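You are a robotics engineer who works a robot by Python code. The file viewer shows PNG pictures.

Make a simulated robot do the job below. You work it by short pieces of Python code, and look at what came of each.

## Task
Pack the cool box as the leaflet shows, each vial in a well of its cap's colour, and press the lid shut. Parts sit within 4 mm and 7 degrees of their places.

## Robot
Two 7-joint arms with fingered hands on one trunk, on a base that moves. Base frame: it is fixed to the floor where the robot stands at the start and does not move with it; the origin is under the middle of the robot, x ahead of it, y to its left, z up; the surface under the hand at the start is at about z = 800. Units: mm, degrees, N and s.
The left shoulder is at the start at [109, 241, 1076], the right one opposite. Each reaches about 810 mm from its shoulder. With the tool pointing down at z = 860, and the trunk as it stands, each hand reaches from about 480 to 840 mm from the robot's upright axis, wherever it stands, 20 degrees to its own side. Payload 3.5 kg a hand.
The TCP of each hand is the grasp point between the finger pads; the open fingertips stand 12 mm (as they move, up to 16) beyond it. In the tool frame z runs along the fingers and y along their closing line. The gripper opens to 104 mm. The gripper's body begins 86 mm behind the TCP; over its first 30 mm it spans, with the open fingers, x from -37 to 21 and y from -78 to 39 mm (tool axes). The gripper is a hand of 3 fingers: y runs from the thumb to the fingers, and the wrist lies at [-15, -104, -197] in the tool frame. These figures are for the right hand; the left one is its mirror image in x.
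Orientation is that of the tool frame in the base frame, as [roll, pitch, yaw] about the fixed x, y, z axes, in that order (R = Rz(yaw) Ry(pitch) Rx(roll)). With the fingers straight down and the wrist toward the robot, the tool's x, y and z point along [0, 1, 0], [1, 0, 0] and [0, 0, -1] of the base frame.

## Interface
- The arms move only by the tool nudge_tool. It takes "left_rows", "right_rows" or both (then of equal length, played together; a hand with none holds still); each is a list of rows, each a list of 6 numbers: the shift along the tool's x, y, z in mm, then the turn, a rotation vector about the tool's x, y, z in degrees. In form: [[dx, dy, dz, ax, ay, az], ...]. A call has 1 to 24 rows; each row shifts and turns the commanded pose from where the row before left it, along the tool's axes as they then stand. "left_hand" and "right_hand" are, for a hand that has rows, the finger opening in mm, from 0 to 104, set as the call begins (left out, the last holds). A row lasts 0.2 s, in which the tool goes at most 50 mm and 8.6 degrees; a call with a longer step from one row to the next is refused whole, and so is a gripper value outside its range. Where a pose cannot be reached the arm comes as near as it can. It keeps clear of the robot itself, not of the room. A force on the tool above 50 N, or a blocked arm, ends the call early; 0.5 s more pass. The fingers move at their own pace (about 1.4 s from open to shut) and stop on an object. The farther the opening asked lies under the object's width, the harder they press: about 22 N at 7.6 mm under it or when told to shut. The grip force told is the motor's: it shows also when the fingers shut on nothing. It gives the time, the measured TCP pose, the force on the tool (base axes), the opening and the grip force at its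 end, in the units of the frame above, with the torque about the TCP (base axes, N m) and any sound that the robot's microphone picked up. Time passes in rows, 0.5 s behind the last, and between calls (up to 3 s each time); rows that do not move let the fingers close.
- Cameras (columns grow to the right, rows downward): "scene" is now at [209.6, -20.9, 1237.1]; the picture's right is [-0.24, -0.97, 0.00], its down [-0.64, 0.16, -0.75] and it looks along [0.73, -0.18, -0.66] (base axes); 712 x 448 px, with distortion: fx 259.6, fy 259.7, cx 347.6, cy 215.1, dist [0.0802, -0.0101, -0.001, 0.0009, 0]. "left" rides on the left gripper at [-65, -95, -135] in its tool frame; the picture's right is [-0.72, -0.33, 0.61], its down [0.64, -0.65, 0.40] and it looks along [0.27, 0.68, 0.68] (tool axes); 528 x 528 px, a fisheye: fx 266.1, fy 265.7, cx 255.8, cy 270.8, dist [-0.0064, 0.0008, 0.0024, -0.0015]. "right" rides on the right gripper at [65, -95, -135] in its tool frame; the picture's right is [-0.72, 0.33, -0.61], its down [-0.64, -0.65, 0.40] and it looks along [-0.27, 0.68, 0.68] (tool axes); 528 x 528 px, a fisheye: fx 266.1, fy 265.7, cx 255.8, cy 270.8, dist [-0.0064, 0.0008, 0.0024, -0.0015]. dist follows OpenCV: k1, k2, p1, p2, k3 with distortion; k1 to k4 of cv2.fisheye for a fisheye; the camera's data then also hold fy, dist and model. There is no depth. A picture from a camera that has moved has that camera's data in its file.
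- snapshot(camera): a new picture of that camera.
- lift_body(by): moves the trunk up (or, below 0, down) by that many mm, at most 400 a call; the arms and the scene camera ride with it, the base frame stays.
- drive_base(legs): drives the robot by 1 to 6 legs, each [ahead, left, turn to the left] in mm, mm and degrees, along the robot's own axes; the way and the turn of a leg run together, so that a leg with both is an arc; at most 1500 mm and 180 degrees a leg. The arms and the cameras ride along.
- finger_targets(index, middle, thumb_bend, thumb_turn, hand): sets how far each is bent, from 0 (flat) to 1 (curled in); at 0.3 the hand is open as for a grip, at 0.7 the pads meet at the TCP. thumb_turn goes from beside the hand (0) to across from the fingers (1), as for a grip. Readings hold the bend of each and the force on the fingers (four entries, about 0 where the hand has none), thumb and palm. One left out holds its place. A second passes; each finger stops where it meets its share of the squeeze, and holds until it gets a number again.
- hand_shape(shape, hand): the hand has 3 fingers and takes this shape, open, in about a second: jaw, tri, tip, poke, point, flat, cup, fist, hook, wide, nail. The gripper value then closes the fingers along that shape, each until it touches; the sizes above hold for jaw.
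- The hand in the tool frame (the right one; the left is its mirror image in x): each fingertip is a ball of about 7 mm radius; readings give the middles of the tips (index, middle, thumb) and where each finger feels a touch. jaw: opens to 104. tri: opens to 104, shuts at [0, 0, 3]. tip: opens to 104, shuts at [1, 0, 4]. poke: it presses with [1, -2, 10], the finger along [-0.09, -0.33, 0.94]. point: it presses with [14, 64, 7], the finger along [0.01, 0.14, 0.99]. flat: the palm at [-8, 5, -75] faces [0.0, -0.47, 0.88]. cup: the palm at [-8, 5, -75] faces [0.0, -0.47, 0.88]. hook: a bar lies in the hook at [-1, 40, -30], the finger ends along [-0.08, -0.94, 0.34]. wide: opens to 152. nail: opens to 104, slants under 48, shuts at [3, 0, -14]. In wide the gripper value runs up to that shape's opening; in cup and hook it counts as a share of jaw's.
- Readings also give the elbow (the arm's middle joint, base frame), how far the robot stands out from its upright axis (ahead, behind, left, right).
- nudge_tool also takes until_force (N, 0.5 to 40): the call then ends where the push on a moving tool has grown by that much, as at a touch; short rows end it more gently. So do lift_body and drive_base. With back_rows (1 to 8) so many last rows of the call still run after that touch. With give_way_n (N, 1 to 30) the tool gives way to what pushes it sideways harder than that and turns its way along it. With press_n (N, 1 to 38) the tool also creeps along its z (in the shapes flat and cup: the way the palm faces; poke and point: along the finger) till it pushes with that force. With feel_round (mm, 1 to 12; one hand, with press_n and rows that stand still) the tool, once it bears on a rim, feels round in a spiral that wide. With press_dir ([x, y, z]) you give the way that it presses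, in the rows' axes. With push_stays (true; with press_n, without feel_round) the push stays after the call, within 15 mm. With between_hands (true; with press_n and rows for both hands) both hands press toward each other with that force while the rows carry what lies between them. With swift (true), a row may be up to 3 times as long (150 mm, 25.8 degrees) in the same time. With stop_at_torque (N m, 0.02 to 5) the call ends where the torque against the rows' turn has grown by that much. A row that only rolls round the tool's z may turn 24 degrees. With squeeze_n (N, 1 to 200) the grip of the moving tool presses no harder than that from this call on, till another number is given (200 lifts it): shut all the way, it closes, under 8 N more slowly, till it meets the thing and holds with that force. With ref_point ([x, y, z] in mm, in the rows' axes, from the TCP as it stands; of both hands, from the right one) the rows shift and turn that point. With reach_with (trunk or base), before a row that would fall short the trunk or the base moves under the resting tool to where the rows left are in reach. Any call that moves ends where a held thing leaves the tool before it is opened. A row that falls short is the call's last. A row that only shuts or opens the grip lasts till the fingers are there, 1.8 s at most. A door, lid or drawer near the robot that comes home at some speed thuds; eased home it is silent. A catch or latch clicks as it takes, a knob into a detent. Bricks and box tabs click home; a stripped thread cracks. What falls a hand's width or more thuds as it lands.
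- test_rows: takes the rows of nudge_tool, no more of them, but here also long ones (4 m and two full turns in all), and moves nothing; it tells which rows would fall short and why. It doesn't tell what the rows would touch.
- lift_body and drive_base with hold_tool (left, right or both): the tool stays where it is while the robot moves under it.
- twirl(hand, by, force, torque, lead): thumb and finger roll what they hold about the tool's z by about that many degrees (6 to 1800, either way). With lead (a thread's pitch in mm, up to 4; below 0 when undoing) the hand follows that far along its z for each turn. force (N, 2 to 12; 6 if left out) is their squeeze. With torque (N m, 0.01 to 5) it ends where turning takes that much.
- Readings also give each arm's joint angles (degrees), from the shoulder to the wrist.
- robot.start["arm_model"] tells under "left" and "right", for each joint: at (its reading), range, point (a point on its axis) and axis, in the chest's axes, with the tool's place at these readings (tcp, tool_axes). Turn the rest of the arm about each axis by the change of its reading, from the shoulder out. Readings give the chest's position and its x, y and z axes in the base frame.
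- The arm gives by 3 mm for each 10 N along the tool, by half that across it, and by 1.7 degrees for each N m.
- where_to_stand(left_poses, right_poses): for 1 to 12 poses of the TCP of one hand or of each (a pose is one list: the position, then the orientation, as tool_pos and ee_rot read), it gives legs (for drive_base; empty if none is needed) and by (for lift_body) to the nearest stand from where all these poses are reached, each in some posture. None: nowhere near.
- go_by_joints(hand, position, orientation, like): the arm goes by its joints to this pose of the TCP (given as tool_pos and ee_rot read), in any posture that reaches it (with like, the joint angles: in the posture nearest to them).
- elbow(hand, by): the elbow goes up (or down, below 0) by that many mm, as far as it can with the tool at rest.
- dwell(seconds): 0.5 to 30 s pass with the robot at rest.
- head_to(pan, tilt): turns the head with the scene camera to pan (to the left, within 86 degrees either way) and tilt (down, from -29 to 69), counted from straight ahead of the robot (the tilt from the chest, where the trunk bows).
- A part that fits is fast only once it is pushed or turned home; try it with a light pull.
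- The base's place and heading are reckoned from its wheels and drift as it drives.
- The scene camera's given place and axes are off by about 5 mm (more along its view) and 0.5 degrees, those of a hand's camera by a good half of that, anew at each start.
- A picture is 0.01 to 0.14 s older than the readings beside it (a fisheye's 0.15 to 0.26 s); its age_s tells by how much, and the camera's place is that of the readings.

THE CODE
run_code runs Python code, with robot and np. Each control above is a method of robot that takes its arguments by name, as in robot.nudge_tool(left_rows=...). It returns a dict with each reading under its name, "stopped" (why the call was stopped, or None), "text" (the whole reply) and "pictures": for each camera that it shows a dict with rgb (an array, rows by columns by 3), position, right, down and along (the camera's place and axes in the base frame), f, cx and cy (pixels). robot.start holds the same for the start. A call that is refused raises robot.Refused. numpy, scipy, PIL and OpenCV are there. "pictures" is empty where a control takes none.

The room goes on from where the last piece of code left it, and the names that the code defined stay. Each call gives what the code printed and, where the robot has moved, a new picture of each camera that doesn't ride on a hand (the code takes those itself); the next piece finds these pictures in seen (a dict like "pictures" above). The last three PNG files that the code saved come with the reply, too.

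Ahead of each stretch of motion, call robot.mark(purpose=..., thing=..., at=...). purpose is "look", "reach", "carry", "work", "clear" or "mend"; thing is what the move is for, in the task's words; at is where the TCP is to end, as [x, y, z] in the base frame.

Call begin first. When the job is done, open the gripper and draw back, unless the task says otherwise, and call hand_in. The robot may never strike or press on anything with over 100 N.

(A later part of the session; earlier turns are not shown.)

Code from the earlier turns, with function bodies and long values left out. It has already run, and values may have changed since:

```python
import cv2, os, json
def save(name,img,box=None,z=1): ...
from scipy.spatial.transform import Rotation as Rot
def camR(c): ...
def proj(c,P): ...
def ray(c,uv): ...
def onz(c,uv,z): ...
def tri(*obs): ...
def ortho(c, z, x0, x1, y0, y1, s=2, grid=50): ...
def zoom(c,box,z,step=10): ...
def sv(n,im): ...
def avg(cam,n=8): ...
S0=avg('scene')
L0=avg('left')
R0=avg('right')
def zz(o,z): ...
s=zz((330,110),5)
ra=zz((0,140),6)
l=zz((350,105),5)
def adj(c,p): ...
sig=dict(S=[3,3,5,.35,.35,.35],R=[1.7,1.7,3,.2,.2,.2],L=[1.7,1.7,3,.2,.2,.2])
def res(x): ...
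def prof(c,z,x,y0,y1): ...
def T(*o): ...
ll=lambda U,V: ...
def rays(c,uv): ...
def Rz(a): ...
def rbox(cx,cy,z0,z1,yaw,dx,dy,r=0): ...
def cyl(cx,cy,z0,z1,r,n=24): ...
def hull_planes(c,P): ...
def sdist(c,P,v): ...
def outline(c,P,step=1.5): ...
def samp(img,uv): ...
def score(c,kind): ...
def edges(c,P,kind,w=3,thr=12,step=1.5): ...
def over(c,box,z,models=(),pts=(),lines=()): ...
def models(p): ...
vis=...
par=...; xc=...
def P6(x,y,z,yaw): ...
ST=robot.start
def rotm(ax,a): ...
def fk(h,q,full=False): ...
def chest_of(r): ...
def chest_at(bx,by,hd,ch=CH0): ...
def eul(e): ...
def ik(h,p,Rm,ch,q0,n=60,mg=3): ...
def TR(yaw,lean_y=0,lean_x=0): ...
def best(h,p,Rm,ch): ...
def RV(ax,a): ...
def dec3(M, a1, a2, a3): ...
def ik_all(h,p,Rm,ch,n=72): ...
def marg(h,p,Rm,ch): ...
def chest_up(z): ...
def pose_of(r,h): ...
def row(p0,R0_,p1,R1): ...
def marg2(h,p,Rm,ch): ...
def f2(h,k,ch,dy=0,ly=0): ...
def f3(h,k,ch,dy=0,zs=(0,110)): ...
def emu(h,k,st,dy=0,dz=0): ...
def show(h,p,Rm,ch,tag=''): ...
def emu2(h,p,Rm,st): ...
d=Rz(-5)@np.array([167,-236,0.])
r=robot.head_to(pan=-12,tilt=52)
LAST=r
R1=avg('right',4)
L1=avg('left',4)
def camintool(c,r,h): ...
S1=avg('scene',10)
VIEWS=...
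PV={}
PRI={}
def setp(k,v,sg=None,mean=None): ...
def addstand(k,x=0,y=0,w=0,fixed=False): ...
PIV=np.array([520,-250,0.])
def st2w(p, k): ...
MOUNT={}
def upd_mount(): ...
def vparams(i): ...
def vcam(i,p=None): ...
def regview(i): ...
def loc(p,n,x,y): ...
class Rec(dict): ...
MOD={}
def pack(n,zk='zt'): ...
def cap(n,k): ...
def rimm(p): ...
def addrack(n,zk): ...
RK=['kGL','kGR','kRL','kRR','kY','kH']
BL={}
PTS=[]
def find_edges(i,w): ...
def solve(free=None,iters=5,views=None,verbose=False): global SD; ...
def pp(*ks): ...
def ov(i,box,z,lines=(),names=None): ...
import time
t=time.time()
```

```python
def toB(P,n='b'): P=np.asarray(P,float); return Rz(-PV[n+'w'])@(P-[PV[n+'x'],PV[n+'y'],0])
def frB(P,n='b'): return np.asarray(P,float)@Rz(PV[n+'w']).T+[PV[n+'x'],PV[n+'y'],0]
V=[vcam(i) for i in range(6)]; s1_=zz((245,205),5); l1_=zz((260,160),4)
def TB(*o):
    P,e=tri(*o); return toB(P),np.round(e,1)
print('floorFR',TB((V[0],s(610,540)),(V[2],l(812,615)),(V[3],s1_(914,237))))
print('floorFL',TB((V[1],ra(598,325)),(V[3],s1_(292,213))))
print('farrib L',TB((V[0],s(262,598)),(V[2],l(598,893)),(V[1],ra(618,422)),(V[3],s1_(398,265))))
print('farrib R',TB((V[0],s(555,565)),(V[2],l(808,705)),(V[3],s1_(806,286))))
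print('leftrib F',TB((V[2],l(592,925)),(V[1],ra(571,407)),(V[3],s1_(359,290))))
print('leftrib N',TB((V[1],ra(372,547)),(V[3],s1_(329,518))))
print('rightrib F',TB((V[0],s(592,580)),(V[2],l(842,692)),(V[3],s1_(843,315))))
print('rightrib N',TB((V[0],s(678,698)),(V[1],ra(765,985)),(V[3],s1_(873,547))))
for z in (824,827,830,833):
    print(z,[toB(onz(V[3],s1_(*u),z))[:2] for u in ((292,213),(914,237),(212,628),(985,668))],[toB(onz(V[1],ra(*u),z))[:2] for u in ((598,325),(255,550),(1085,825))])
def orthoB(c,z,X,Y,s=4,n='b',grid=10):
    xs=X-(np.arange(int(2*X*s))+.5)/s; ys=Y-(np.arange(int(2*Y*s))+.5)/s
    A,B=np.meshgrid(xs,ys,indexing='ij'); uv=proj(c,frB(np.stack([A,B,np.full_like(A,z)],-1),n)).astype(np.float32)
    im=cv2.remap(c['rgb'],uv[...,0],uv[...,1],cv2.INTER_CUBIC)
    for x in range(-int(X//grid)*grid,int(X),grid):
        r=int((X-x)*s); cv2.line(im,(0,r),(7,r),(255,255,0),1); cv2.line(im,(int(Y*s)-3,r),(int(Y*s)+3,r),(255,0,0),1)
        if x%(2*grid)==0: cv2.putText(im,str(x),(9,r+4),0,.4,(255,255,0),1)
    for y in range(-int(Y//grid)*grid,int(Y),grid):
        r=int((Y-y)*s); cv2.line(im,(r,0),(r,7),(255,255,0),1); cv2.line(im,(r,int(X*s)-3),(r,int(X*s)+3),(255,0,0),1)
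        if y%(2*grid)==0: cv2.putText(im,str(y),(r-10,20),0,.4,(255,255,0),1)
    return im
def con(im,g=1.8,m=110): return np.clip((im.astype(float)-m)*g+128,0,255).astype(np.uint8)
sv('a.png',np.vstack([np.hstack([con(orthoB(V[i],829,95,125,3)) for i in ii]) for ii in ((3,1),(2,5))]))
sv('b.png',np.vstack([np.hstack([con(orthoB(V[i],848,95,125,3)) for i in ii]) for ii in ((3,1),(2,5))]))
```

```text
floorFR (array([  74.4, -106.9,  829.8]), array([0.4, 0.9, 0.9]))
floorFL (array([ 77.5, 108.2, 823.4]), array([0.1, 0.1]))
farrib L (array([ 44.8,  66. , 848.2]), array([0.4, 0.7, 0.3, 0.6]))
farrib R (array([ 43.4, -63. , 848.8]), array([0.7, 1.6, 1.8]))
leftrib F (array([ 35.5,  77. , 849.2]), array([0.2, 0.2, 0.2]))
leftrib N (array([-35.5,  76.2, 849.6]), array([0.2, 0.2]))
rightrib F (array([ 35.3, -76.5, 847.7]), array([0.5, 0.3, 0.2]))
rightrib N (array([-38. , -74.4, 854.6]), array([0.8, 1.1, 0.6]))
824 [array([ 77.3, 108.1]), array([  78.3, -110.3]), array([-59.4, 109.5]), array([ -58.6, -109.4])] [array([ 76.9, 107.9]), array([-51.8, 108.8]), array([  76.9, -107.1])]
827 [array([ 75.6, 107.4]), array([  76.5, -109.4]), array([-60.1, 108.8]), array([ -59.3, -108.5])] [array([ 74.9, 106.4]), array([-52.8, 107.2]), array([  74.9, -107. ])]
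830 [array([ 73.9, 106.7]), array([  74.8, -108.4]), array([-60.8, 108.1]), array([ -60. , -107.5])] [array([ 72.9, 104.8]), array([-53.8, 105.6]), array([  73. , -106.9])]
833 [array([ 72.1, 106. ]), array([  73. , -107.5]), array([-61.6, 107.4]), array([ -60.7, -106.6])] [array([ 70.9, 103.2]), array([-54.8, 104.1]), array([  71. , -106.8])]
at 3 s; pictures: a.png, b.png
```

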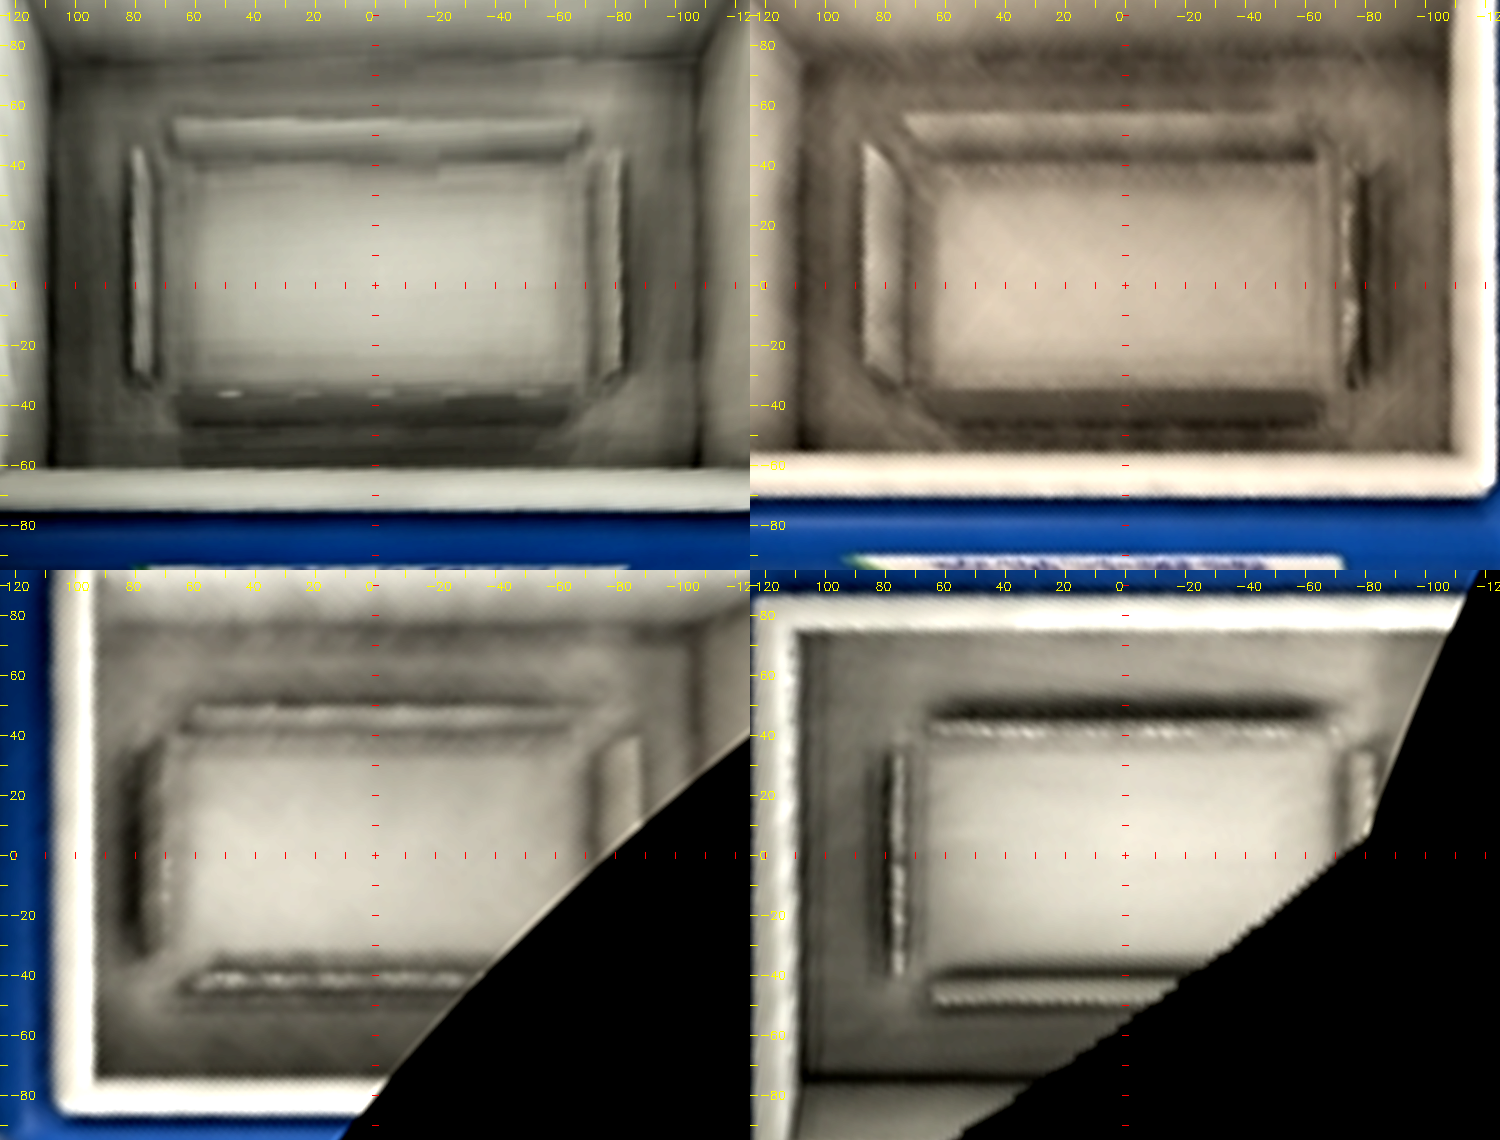

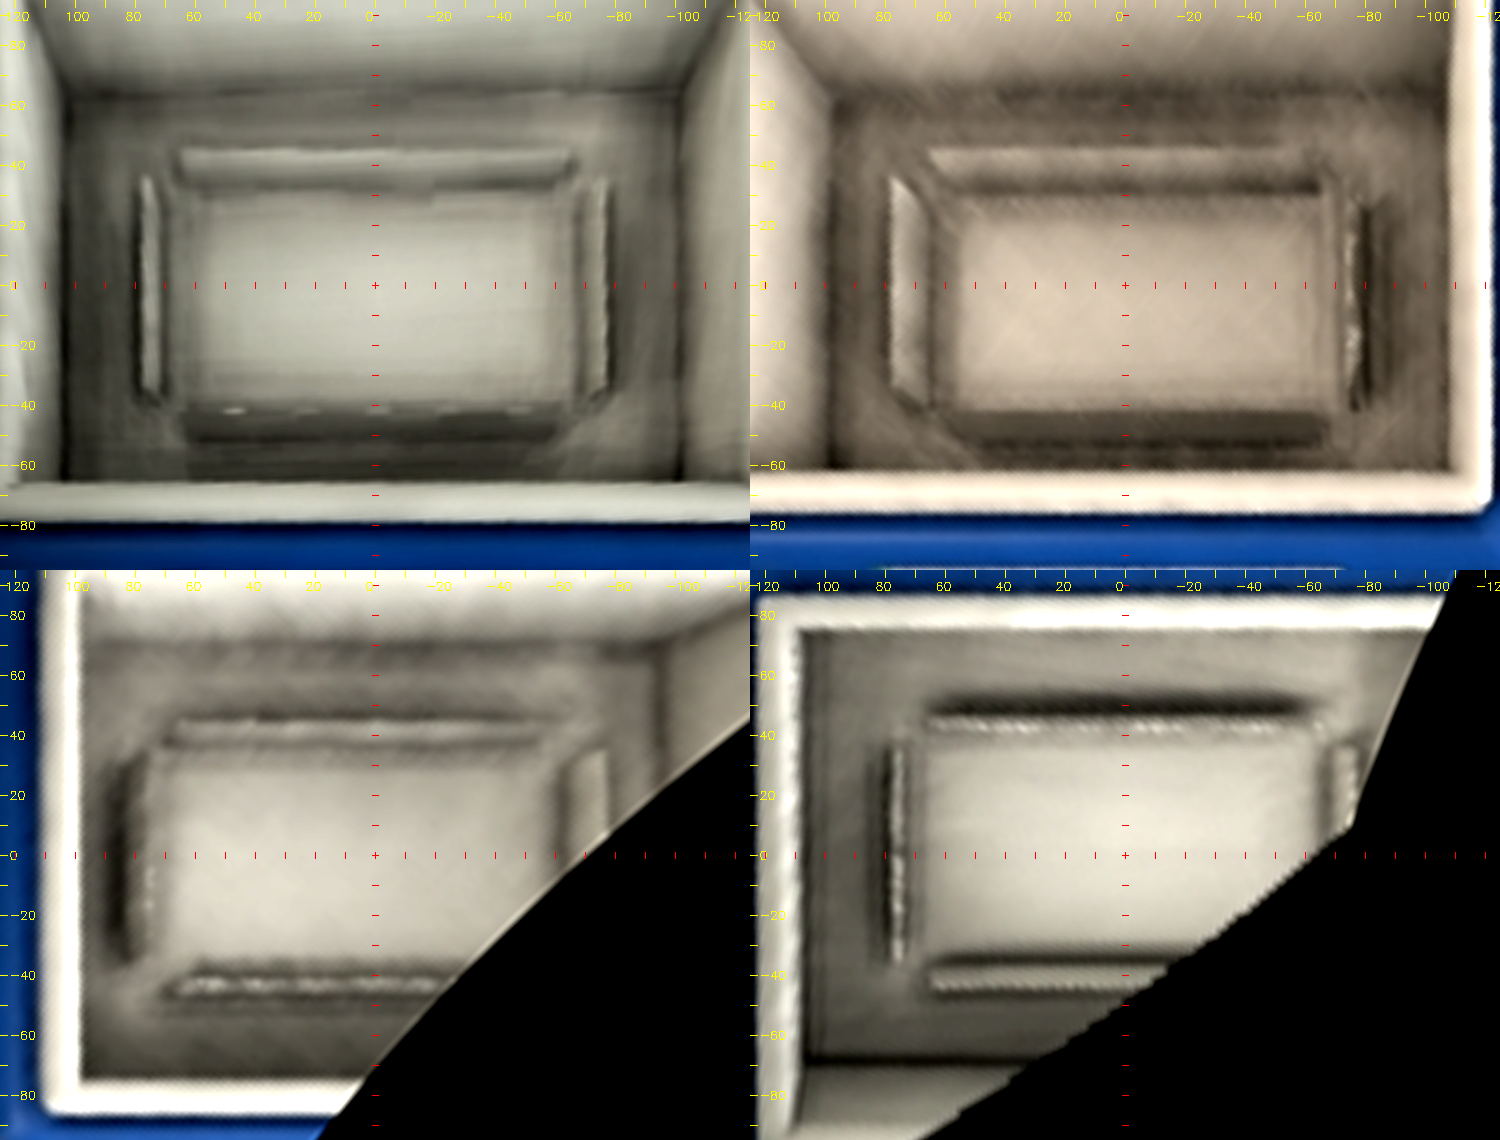

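```python
from scipy.spatial.transform import Slerp
CUR={'st':1}
def w2s(P,Rm=None):
    A,t=st2w(PV,CUR['st']); P=A.T@(np.asarray(P,float)-t); return P if Rm is None else (P,A.T@Rm)
def s2w(P,Rm):
    A,t=st2w(PV,CUR['st']); return A@P+t,A@Rm
def now(h): return s2w(*pose_of(LAST,h))
def path_rows(start,wps,v=36,w=7,blend=40,vend=None,n=None):
    P=[np.array(start[0],float)]+[np.array(p,float) for p,_ in wps]; Rs=[start[1]]+[r for _,r in wps]
    # dense polyline in (pos, rotvec rel. to start) with rounded corners
    rv=[np.zeros(3)]
    for a,b in zip(Rs[:-1],Rs[1:]): rv.append(rv[-1]+np.degrees(Rot.from_matrix(b@a.T).as_rotvec()))
    K=np.c_[np.array(P),np.arange(len(P))]
    L=[max(np.linalg.norm(P[i+1]-P[i]),np.linalg.norm(rv[i+1]-rv[i])*v/w,1e-3) for i in range(len(P)-1)]
    pts=[K[0]]
    for i in range(1,len(K)-1):
        bl=blend[i-1] if isinstance(blend,(list,tuple)) else blend
        a=K[i]+(K[i-1]-K[i])*min(bl/L[i-1],.5); b=K[i]+(K[i+1]-K[i])*min(bl/L[i],.5)
        pts+=list(np.linspace(pts[-1],a,20)[1:]); pts+=[(1-t)**2*a+2*t*(1-t)*K[i]+t*t*b for t in np.linspace(0,1,20)[1:]]
    pts+=list(np.linspace(pts[-1],K[-1],20)[1:]); pts=np.array(pts)
    sl=Slerp(np.arange(len(P)),Rot.from_matrix(np.array(Rs))); rr=sl(np.clip(pts[:,3],0,len(P)-1))
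    ds=np.maximum(np.linalg.norm(np.diff(pts[:,:3],axis=0),axis=1),np.degrees((rr[1:]*rr[:-1].inv()).magnitude())*v/w)+1e-9
    s_=np.r_[0,np.cumsum(ds)]; tot=s_[-1]
    for N in range(1,200):
        pr=np.minimum(1,np.minimum((np.arange(N)+1)/2.6,(N-np.arange(N))/3.2))
        if (n is None and pr.sum()*v>=tot) or N==n: break
    ss=np.cumsum(pr)/pr.sum()*tot
    Q=np.array([np.interp(ss,s_,pts[:,j]) for j in range(4)]).T; RR=sl(np.clip(Q[:,3],0,len(P)-1)).as_matrix()
    rows=[]; p0,r0=P[0],Rs[0]
    for q,r1 in zip(Q,RR): rows.append(row(p0,r0,q[:3],r1)); p0,r0=q[:3],r1
    return rows
def brief(r,h='right'):
    p,Rm=s2w(*pose_of(r,h))
    print('t',r['clock'],'stop:',r['stopped'],'| W',p,np.round(Rot.from_matrix(Rm).as_euler('xyz',degrees=True),1),'F',r[h+'_wrist_force'],'T',r[h+'_ft_torque'],'w',r[h+'_grip_width'],'g',r[h+'_finger_force'])
    print('   tips',r[h+'_fingertips'],'ff',r[h+'_finger forces'],'q',r[h+'_joint angles'],'elb',r[h+'_elbow'])
    known=('clock','left_','right_','trunk travel','robot x','stands out','chest ','head pan')
    for ln in r['text'].split('\n'):
        if not ln.startswith(known) or 'touch' in ln: print('   >',ln)
def test(h,rows):
    t=robot.test_rows(**{h+'_rows':rows})['text']; print(len(rows),'rows:',t.split('\n')[0]); return 'every row' in t
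def run(h,rows,hand=None,quiet=False,**kw):
    global LAST
    if hand is not None: kw[h+'_hand']=hand
    LAST=robot.nudge_tool(**{h+'_rows':rows},**kw)
    if not quiet: brief(LAST,h)
    return LAST
def go(h,wps,hand=None,v=36,w=7,blend=40,start=None,**kw):
    rows=path_rows(start or now(h),wps,v,w,blend)
    if not test(h,rows): raise RuntimeError('short')
    return run(h,rows,hand,**kw)
def addview(cam,visl,n=3):
    name=dict(S='scene',R='right',L='left')[cam]; v=dict(cam=cam,c=avg(name,n),st=CUR['st'],vis=list(visl),r=LAST)
    if cam!='S': v['tool']=pose_of(LAST,name)
    VIEWS.append(v); i=len(VIEWS)-1; regview(i); upd_mount(); return i
gA=np.array([PV['Ax'],PV['Ay'],PV['zt']+PV['pH']-2]); RA=TR(PV['Aw']+180)
rows=path_rows(now('right'),[(gA+[0,0,100],RA),(gA+[0,0,45],RA)]); test('right',rows)
rows=path_rows(now('right'),[(gA+[0,0,100],RA),(gA,RA)]); test('right',rows)
print(np.round(rows,1))
```

```text
15 rows: right hand would fall short: row 11, 12, 13 (row 11: joint 2 at its end (1 is at the shoulder); short by 11.0 mm and 2.0 degrees; another posture of the arm reaches the last pose; with reach_with the robot looks for a place from which the rows are in reach)
16 rows: right hand would fall short: row 11, 12, 13 (row 11: joint 2 at its end (1 is at the shoulder); short by 15.0 mm and 3.0 degrees; another posture of the arm reaches the last pose; with reach_with the robot looks for a place from which the rows are in reach)
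[[10.9  7.7  3.2  0.   0.  -2.6]
 [21.  16.4  6.5  0.   0.  -5.2]
 [25.2 23.8  8.4  0.   0.  -6.8]
 [22.2 26.6  8.4  0.   0.  -6.8]
 [18.9 29.   8.4  0.   0.  -6.8]
 [15.3 31.1  8.4  0.   0.  -6.8]
 [11.6 32.7  8.4  0.   0.  -6.8]
 [ 7.6 33.8  8.4  0.   0.  -6.8]
 [ 3.5 34.5  8.4  0.   0.  -6.8]
 [-0.6 34.6  8.4  0.   0.  -6.8]
 [-4.6 34.   8.4  0.   0.  -6.8]
 [-4.9 18.9 10.2  0.   0.  -6.8]
 [-5.5 14.  31.3  0.   0.   0. ]
 [-0.1  0.3 33.4  0.   0.   0. ]
 [ 0.  -0.  22.3  0.   0.   0. ]
 [ 0.  -0.  11.1  0.   0.   0. ]]
at 3 s; pictures: scene
```

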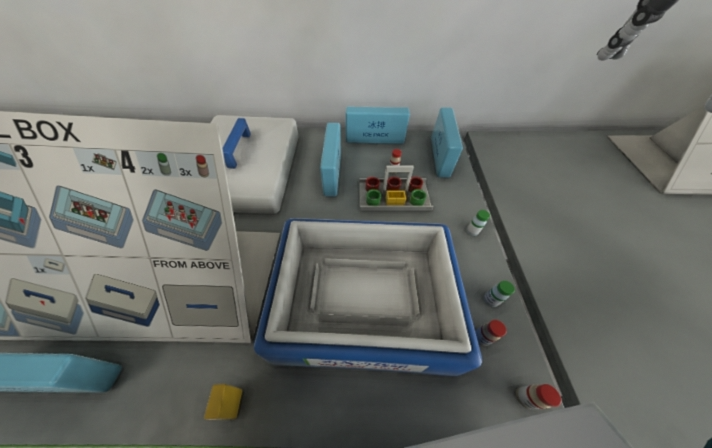

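```python
def chw(r=None):
    c=chest_of(r or LAST); return s2w(c[0],c[1])
def pick_q(h,p,Rm,ez=None,qref=None,mgmin=8):
    Q,mg,EE,D=ik_all(h,p,Rm,chw(),n=180); qn=np.array(LAST[h+'_joint angles']) if qref is None else np.array(qref)
    ok=(mg>min(mgmin,mg.max()-1))
    cost=np.abs(Q-qn).sum(1)*(.15 if ez is not None else 1)+(np.abs(EE[:,2]-ez) if ez is not None else 0)+1e4*~ok
    k=np.argmin(cost); return Q[k],mg[k],EE[k]
def sweep(h,q1,n=8,q0=None):
    q0=np.array(LAST[h+'_joint angles']) if q0 is None else q0; ch=chw()
    for t in np.linspace(0,1,n+1):
        P,Ro,pts,_=fk(h,q0+(q1-q0)*t,True); Rm=ch[1]@Ro
        print('  tcp',np.round(ch[1]@P+ch[0]),'tilt %.0f'%np.degrees(np.arccos(-Rm[2,2])),'elb',np.round(ch[1]@pts[3]+ch[0]),'wr',np.round(ch[1]@pts[5]+ch[0]))
def goj(h,p,Rm,q):
    global LAST
    P,Rs=w2s(p,Rm)
    LAST=robot.go_by_joints(hand=h,position=[float(x) for x in P],orientation=[float(x) for x in Rot.from_matrix(Rs).as_euler('xyz',degrees=True)],like=[float(x) for x in q]); brief(LAST,h); return LAST
for ez in (1080,1120,1150):
    q,mg,E_=pick_q('right',gA+[0,0,60],RA,ez); print(q,mg,E_)
q,mg,E_=pick_q('right',gA+[0,0,60],RA,1110); sweep('right',q)
def family(h,p,Rm,step=4):
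    Q,mg,EE,D=ik_all(h,p,Rm,chw(),n=72); ok=np.where((mg>0)&(Q[:,5]<0))[0]; ok=ok[np.argsort(EE[ok,2])]
    for k in ok[::step]: print('   ',np.round(Q[k]),np.round(EE[k]),int(mg[k]))
print('sL'); family('right',frB([0,93,910]),TR(175.3),2)
print('sL up'); family('right',frB([0,93,1010]),TR(175.3),2)
```

```text
[103.7  21.  -72.9  59.6 103.6 -74.8 -38.8] 40.18952845491975 [ 615.4 -487.  1081. ]
[112.8  22.1 -92.1  59.6 120.3 -66.2 -42.5] 43.71881626257027 [ 612.  -492.2 1117.7]
[ 120.9   20.7 -109.2   59.6  136.6  -59.8  -48.2] 27.372768018770785 [ 606.3 -487.4 1150. ]
  tcp [ 647. -550. 1081.] tilt 0 elb [ 369. -747. 1138.] wr [ 546. -582. 1278.]
  tcp [ 672. -547. 1053.] tilt 11 elb [ 390. -748. 1091.] wr [ 589. -626. 1245.]
  tcp [ 702. -523. 1023.] tilt 19 elb [ 423. -737. 1051.] wr [ 639. -641. 1202.]
  tcp [ 731. -480.  996.] tilt 25 elb [ 464. -714. 1025.] wr [ 692. -625. 1161.]
  tcp [ 756. -421.  975.] tilt 28 elb [ 507. -680. 1014.] wr [ 742. -581. 1131.]
  tcp [ 774. -355.  960.] tilt 27 elb [ 548. -639. 1019.] wr [ 782. -517. 1114.]
  tcp [ 785. -292.  950.] tilt 21 elb [ 582. -592. 1039.] wr [ 808. -444. 1112.]
  tcp [ 796. -239.  944.] tilt 13 elb [ 604. -542. 1070.] wr [ 820. -372. 1123.]
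  tcp [ 813. -202.  947.] tilt 0 elb [ 613. -492. 1109.] wr [ 821. -308. 1144.]
sL
    [  59.    5.  -40.  131.   58. -111.   10.] [ 542. -426.  879.] 3
    [  65.   12.  -45.  131.   62. -103.   15.] [ 563. -455.  904.] 11
    [ 72.  18. -52. 131.  67. -95.  19.] [ 581. -480.  935.] 12
    [ 80.  23. -59. 131.  70. -86.  22.] [ 594. -501.  971.] 12
    [ 89.  27. -68. 131.  73. -77.  25.] [ 603. -518. 1010.] 12
    [ 98.  29. -77. 131.  76. -68.  28.] [ 607. -529. 1052.] 12
    [108.  30. -87. 131.  78. -59.  30.] [ 606. -535. 1096.] 12
    [118.  30. -97. 131.  80. -50.  32.] [ 600. -535. 1139.] 12
    [ 128.   28. -106.  131.   82.  -40.   34.] [ 589. -529. 1181.] 12
    [ 137.   25. -115.  131.   84.  -31.   36.] [ 573. -518. 1221.] 12
    [ 146.   21. -123.  131.   86.  -22.   38.] [ 554. -501. 1256.] 12
    [ 153.   16. -130.  131.   88.  -12.   40.] [ 531. -479. 1287.] 12
    [ 160.   10. -137.  131.   91.   -3.   40.] [ 505. -454. 1311.] 10
    [ 165.    3. -142.  131.  -89.   -7. -136.] [ 478. -425. 1330.] 4
sL up
    [  81.    4.  -37.  125.   75. -112.   23.] [ 597. -412.  978.] 2
    [  87.   11.  -43.  125.   80. -103.   25.] [ 608. -443. 1005.] 11
    [ 93.  17. -49. 125.  84. -94.  26.] [ 614. -471. 1036.] 18
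    [100.  22. -57. 125.  88. -85.  27.] [ 614. -495. 1070.] 18
    [108.  26. -65. 125.  92. -76.  27.] [ 610. -515. 1108.] 18
    [117.  29. -75. 125.  96. -67.  26.] [ 599. -530. 1146.] 18
    [127.  31. -85. 125. 101. -58.  25.] [ 584. -539. 1185.] 18
    [137.  31. -95. 125. 107. -49.  22.] [ 565. -542. 1222.] 18
    [ 147.   29. -105.  125.  114.  -40.   17.] [ 542. -540. 1258.] 18
    [ 156.   26. -114.  125.  124.  -32.   10.] [ 515. -532. 1290.] 14
    [ 164.   22. -123.  125.  139.  -25.   -3.] [ 487. -518. 1318.] 5
at 3 s; pictures: none, as the robot has not moved
```

```python
robot.mark(purpose='reach',thing='ice pack',at=[float(x) for x in gA])
q,mg,E_=pick_q('right',gA+[0,0,85],RA,1125)
goj('right',gA+[0,0,85],RA,q)
iR=addview('R',['A','b','w','l','lh','kGL','kY','kRL','kH']); iS=addview('S',['b','w','D','g','v3','v4','v5'])
sv('a.png',ov(iR,(0,0,528,528),2.4)); sv('b.png',ov(iS,(190,0,712,448),2.5))
```

```text
t 6.6 stop: None | W [ 814.3 -203.1  973.4] [179.9  -0.1 175.6] F [1.6, -1.4, -0.1] T [0.0, 0.0, -0.04] w 103.8 g 0.0
   tips [[5.9, 57.8, 2.7], [-10.8, 58.9, 3.5], [-0.5, -59.8, 1.6]] ff [0.1, 0.0, 0.1, 0.1, 0.1, 0.0] q [113.7, 21.3, -88.8, 57.5, 118.9, -70.0, -41.6] elb [612.4, -487.9, 1123.7]
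at 7 s; pictures: scene, a.png, b.png
```

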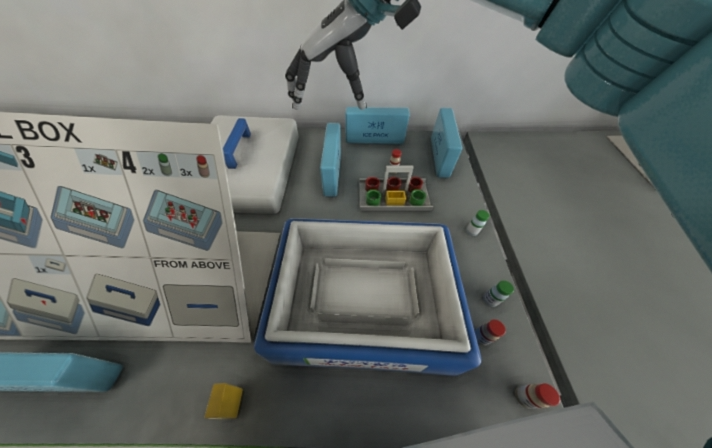

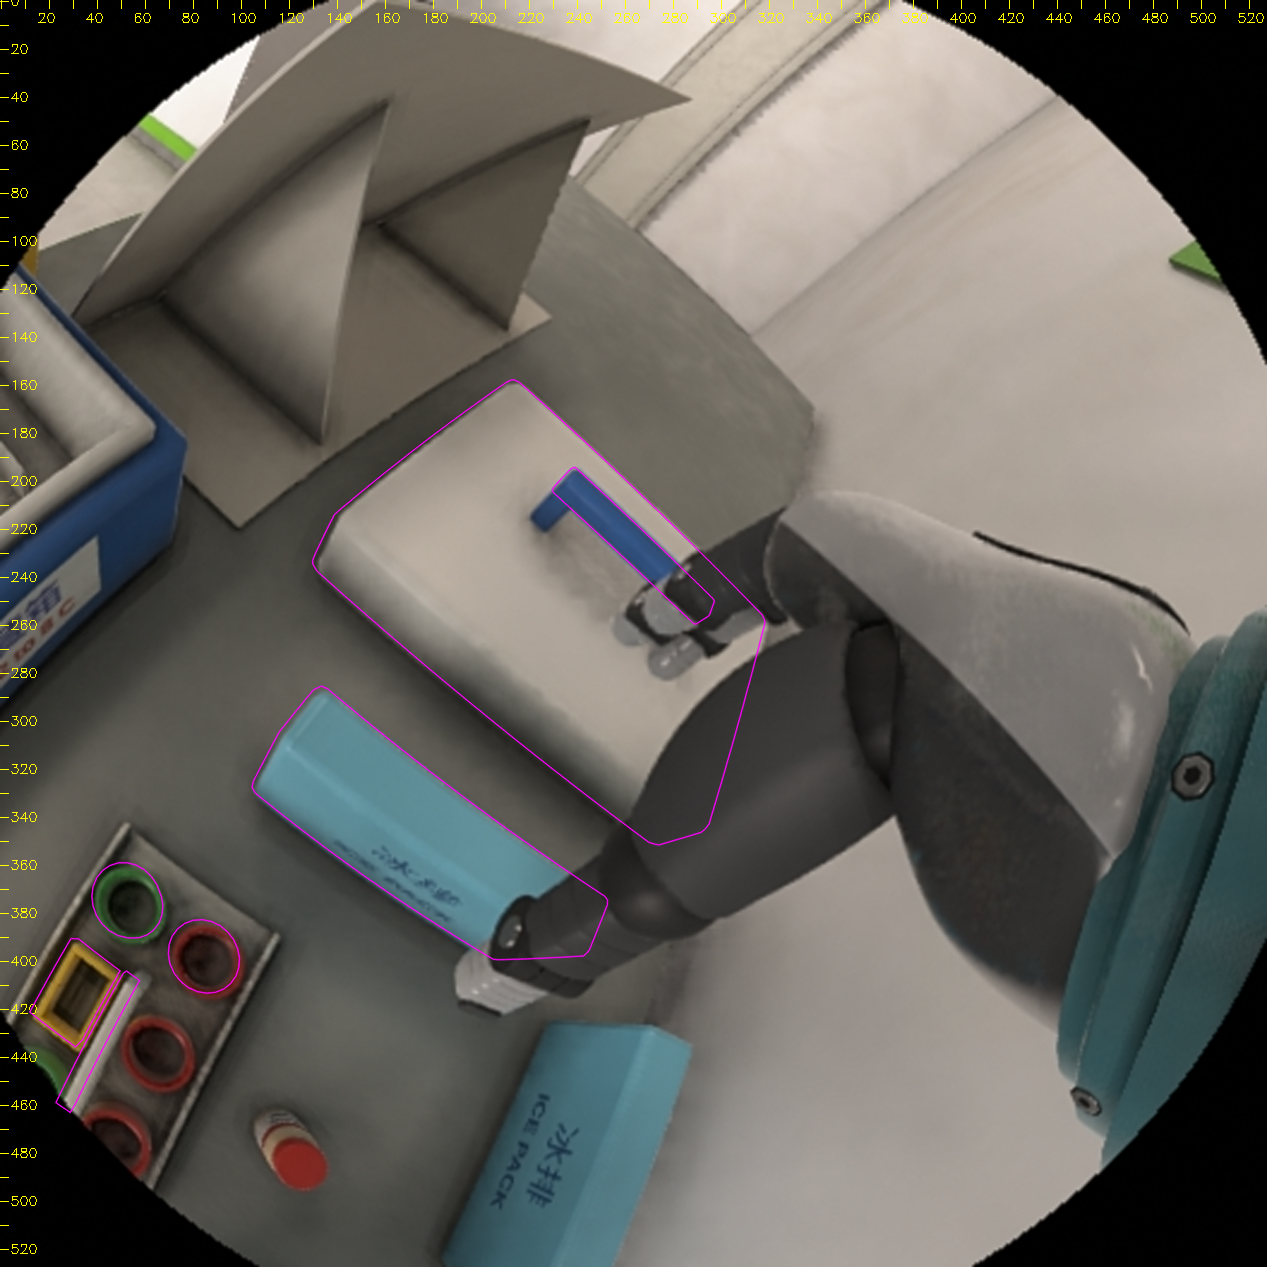

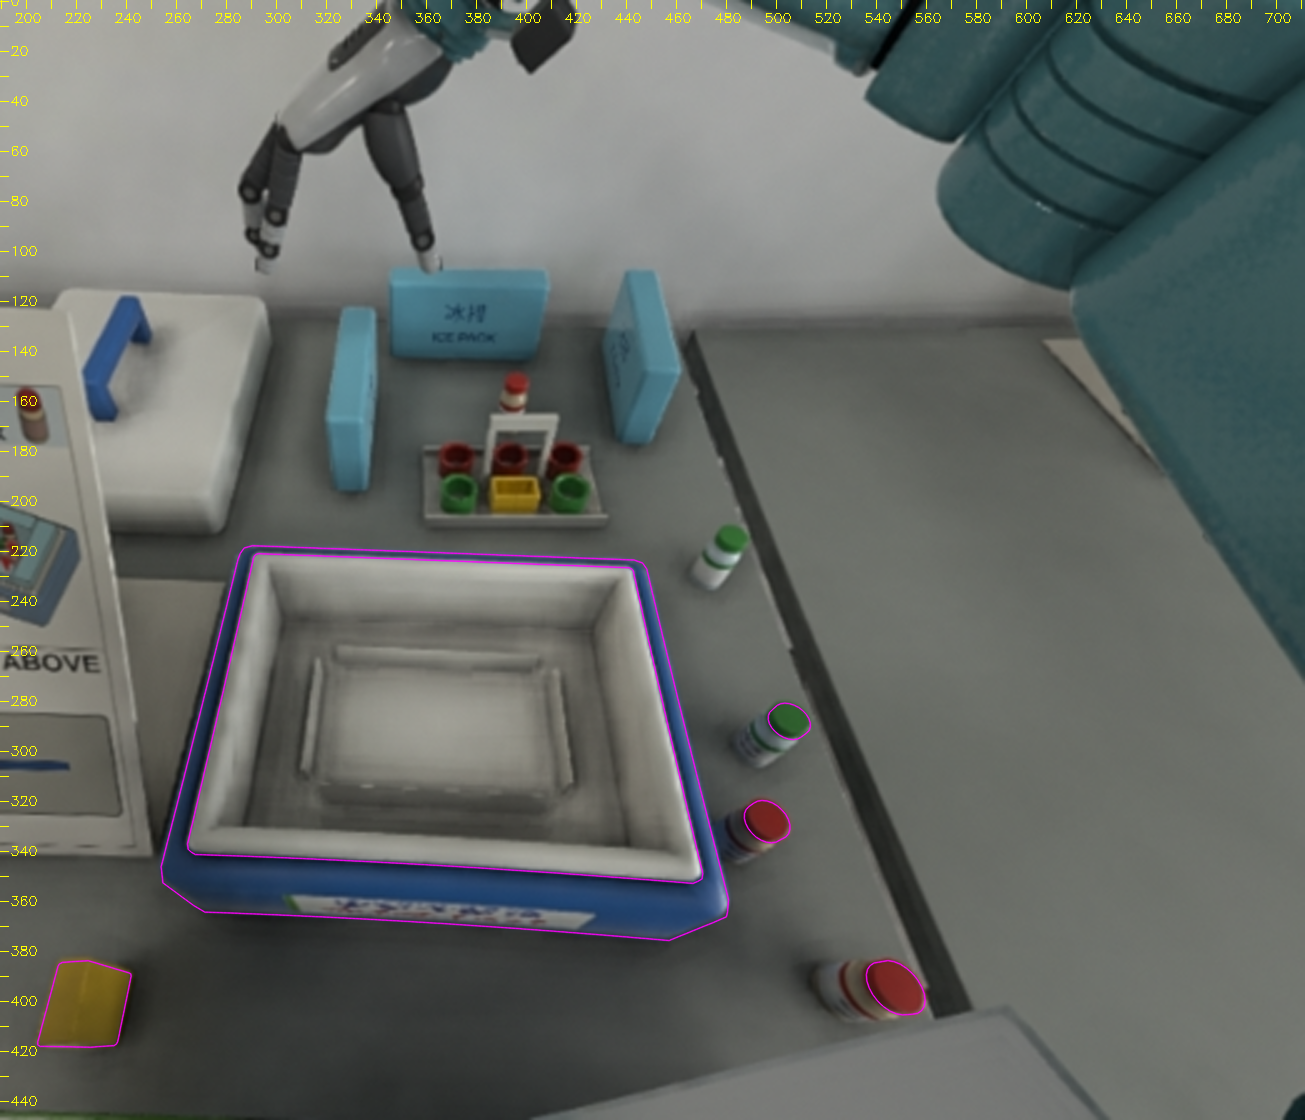

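```python
def okP(c,P):
    q=P-c['position']; q=q/np.linalg.norm(q,axis=1)[:,None]; m=q.mean(0); m/=np.linalg.norm(m); return (q@m).min()>.2
def find_edges(i,w):
    c=vcam(i)
    for k in [k for k in BL if k[0]==i]: del BL[k]
    for n in VIEWS[i]['vis']:
        P=MOD[n][0](PV)
        if not okP(c,P): continue
        e=edges(c,P,MOD[n][1],w,thr=8)
        if len(e) and c['model']!='radial': e=e[np.hypot(e[:,0]-c['cx'],e[:,1]-c['cy'])<280]
        for (x0,y0,x1,y1) in VIEWS[i].get('mask',[]):
            if len(e): e=e[~((e[:,0]>x0)&(e[:,0]<x1)&(e[:,1]>y0)&(e[:,1]<y1))]
        if len(e)>=6: BL[(i,n)]=(e,rays(c,e))
def ov(i,box,z,lines=(),names=None):
    c=vcam(i); im=zoom(c,box,z); o=np.array(box[:2])
    def draw(Q,col,closed):
        uv=proj(c,Q); q=(uv-o+.5)*z; good=np.abs(uv).max(1)<900
        for a in range(len(q)-(0 if closed else 1)):
            b=(a+1)%len(q)
            if good[a] and good[b]: cv2.line(im,tuple(np.round(q[a]*8).astype(int).tolist()),tuple(np.round(q[b]*8).astype(int).tolist()),col,1,cv2.LINE_AA,3)
    for n in (VIEWS[i]['vis'] if names is None else names):
        P=MOD[n][0](PV)
        if okP(c,P): draw(outline(c,P),(255,0,255),True)
    for Ln in lines:
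        Ln=np.asarray(Ln,float); draw(np.concatenate([np.linspace(a,b,12) for a,b in zip(Ln[:-1],Ln[1:])]),(255,255,0),False)
    return im
VIEWS[iR]['vis']+=['B','v1','kRM']; VIEWS[iS]['vis']+=['A','B','C','v1','v2']
for w in (4,2,1.5):
    find_edges(iR,w); find_edges(iS,w); print(solve(iters=3))
pp(*[k for k in PV if k[0]!='n'])
print([round(PV[f'n{iR}_{j}'],2) for j in range(6)])
sv('a.png',ov(iR,(0,100,330,528),3.2))
```

```text
0.13910774074706508
0.13723800075012654
0.13717719139081308
zt=810.1(1.3) pL=146.9(0.4) pT=29.7(0.2) pH=81.9(0.4) pr=4.34(0.27) Ax=812.8(0.7) Ay=-201.8(0.5) Aw=-4.31(0.09) Bx=929.6(0.9) By=-309.8(0.6) Bw=85.5(0.2) Cx=858.8(0.8) Cy=-459.3(0.8) Cw=-7.2(0.1) Dx=438.2(0.7) Dy=150.2(1.1) Dw=84.8(0.1) gx=394.7(0.7) gy=-77.4(0.7) gw=-1.11(0.61) gL=28.7(0.3) gT=14.5(0.3) gH=60.7(0.6) vH=52.1(0.3) cr=9.5(0.1) ch=7.0(0.2) v1x=816.5(0.7) v1y=-342.5(0.6) v2x=641.9(0.4) v2y=-466.5(0.8) v3x=511.5(0.5) v3y=-451.4(0.8) v4x=458.4(0.5) v4y=-417.5(0.7) v5x=389.8(0.7) v5y=-444.8(0.8) bx=521.0(0.5) by=-250.7(0.5) bw=-4.80(0.07) bX=199.2(0.6) bY=265.0(0.7) bH=80.2(0.5) br=9.9(0.5) wX=171.7(0.5) wY=237.8(0.6) wH=86.3(0.5) wr=3.39(0.60) kx=737.5(0.5) ky=-331.8(0.6) kw=-2.14(0.08) kdx=18.6(0.1) kdy=45.3(0.1) kR=14.8(0.1) kH=25.0(0.2) kyX=21.9(0.2) kyY=35.6(0.2) khH=81.9(0.3) khY=50.3(0.4) khX=5.92(0.15) khZ=12.1(0.3) lx=834.2(0.8) ly=-5.15(0.75) lw=-4.47(0.09) lX=264.3(0.9) lY=199.9(0.7) lH=49.9(0.6) lr=6.1(0.7) lhH=90.0(0.4) lhX=115.8(0.7) lhY=16.4(0.3) lhZ=13.7(0.4) S0=1.33(0.72) S1=-3.21(0.92) S2=-1.32(1.01) S3=0.57(0.06) S4=0.07(0.07) S5=0.15(0.07) biasS=-0.09(0.03) R0=0.95(0.75) R1=-3.23(0.79) R2=5.70(0.80) R3=0.06(0.05) R4=0.11(0.05) R5=-0.00(0.06) biasR=-0.09(0.04) L0=0.85(0.88) L1=3.61(0.77) L2=3.17(0.92) L3=0.20(0.07) L4=0.02(0.06) L5=0.13(0.06) biasL=-0.11(0.03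) st0x=2.16(0.67) st0y=-3.44(0.59) st0w=-0.13(0.05) st1x=0.00(0.00) st1y=-0.00(0.00) st1w=0.00(0.00) bH2=76.8(0.5)
[np.float64(-0.73), np.float64(0.08), np.float64(0.44), np.float64(-0.09), np.float64(-0.03), np.float64(0.13)]
at 7 s; pictures: a.png
```

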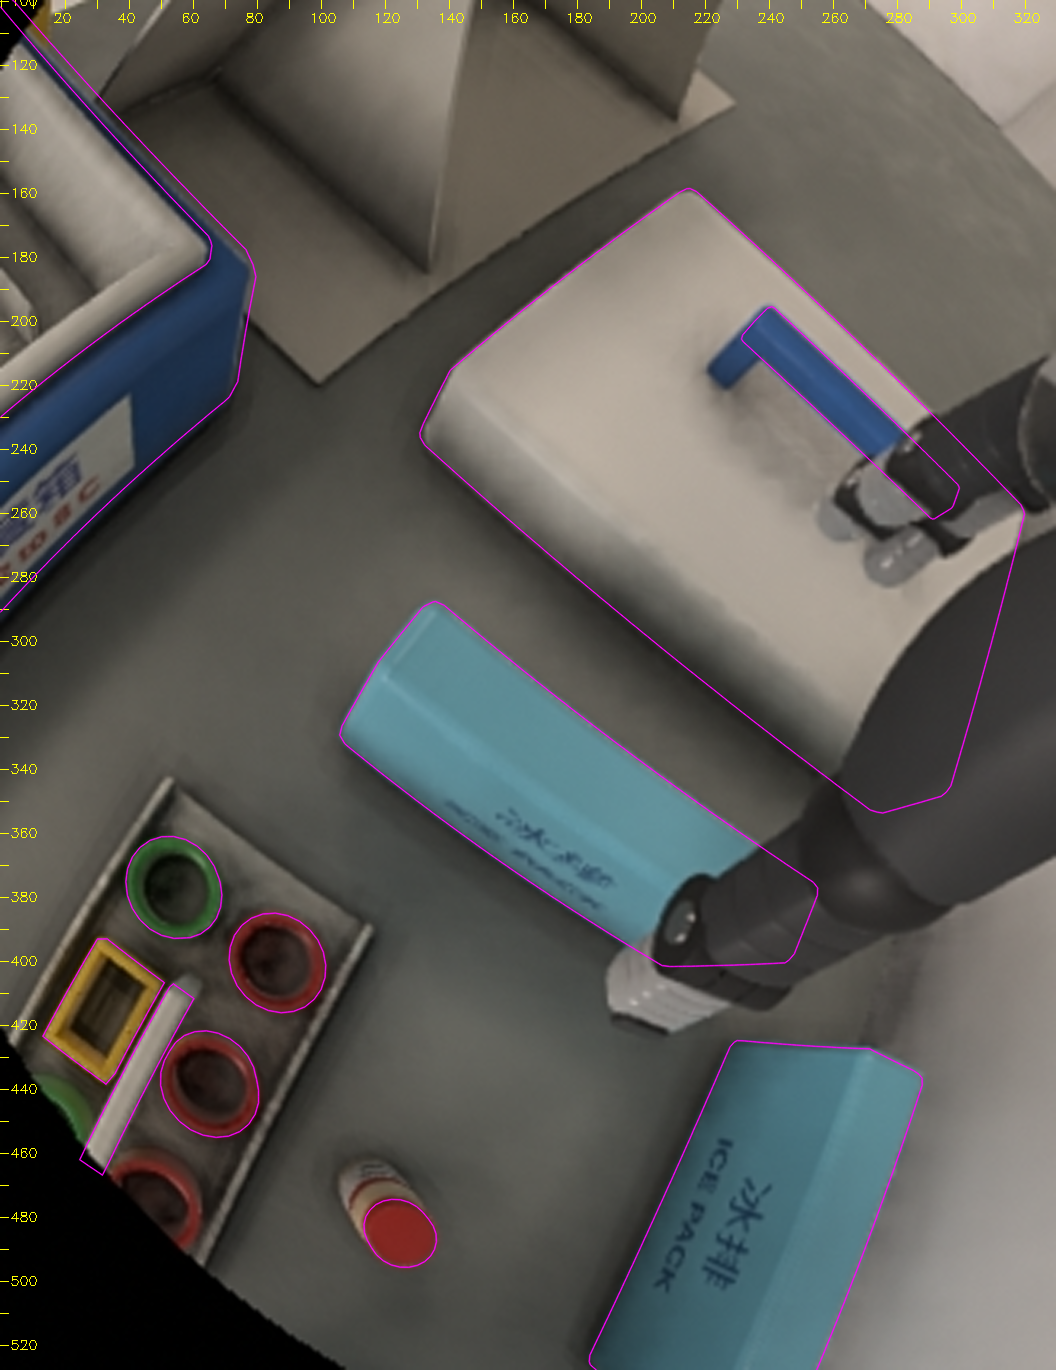

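```python
def vtool(i):
    # tool pose in world, from the fitted hand camera
    v=VIEWS[i]; cam=v['cam']; c=vcam(i); m=MOUNT[cam]
    cm=adj(dict(position=m[0],right=m[1][0],down=m[1][1],along=m[1][2]),np.array([PV[f'{cam}{j}'] for j in range(6)]))
    Rm=camR(c).T@camR(cm); return c['position']-Rm@cm['position'],Rm
def tipsW(i,h='right'):
    p,Rm=vtool(i); return [p+Rm@np.array(t) for t in VIEWS[i]['r'][h+'_fingertips']]
_ball=Rot.random(300,random_state=1).apply([0,0,1])
def ovtips(i,j,box,z,h='right'):
    for k,t in enumerate(tipsW(j,h)): MOD[f'tip{k}']=((lambda p,t=t:t+7*_ball),'lum')
    return ov(i,box,z,names=['tip0','tip1','tip2'])
print(vtool(iR)[0])
sv('a.png',ovtips(iR,iR,(170,220,330,440),6)); sv('b.png',ovtips(iS,iR,(270,20,400,130),9))
```

```text
[ 813.6 -203.3  972.3]
at 7 s; pictures: a.png, b.png
```

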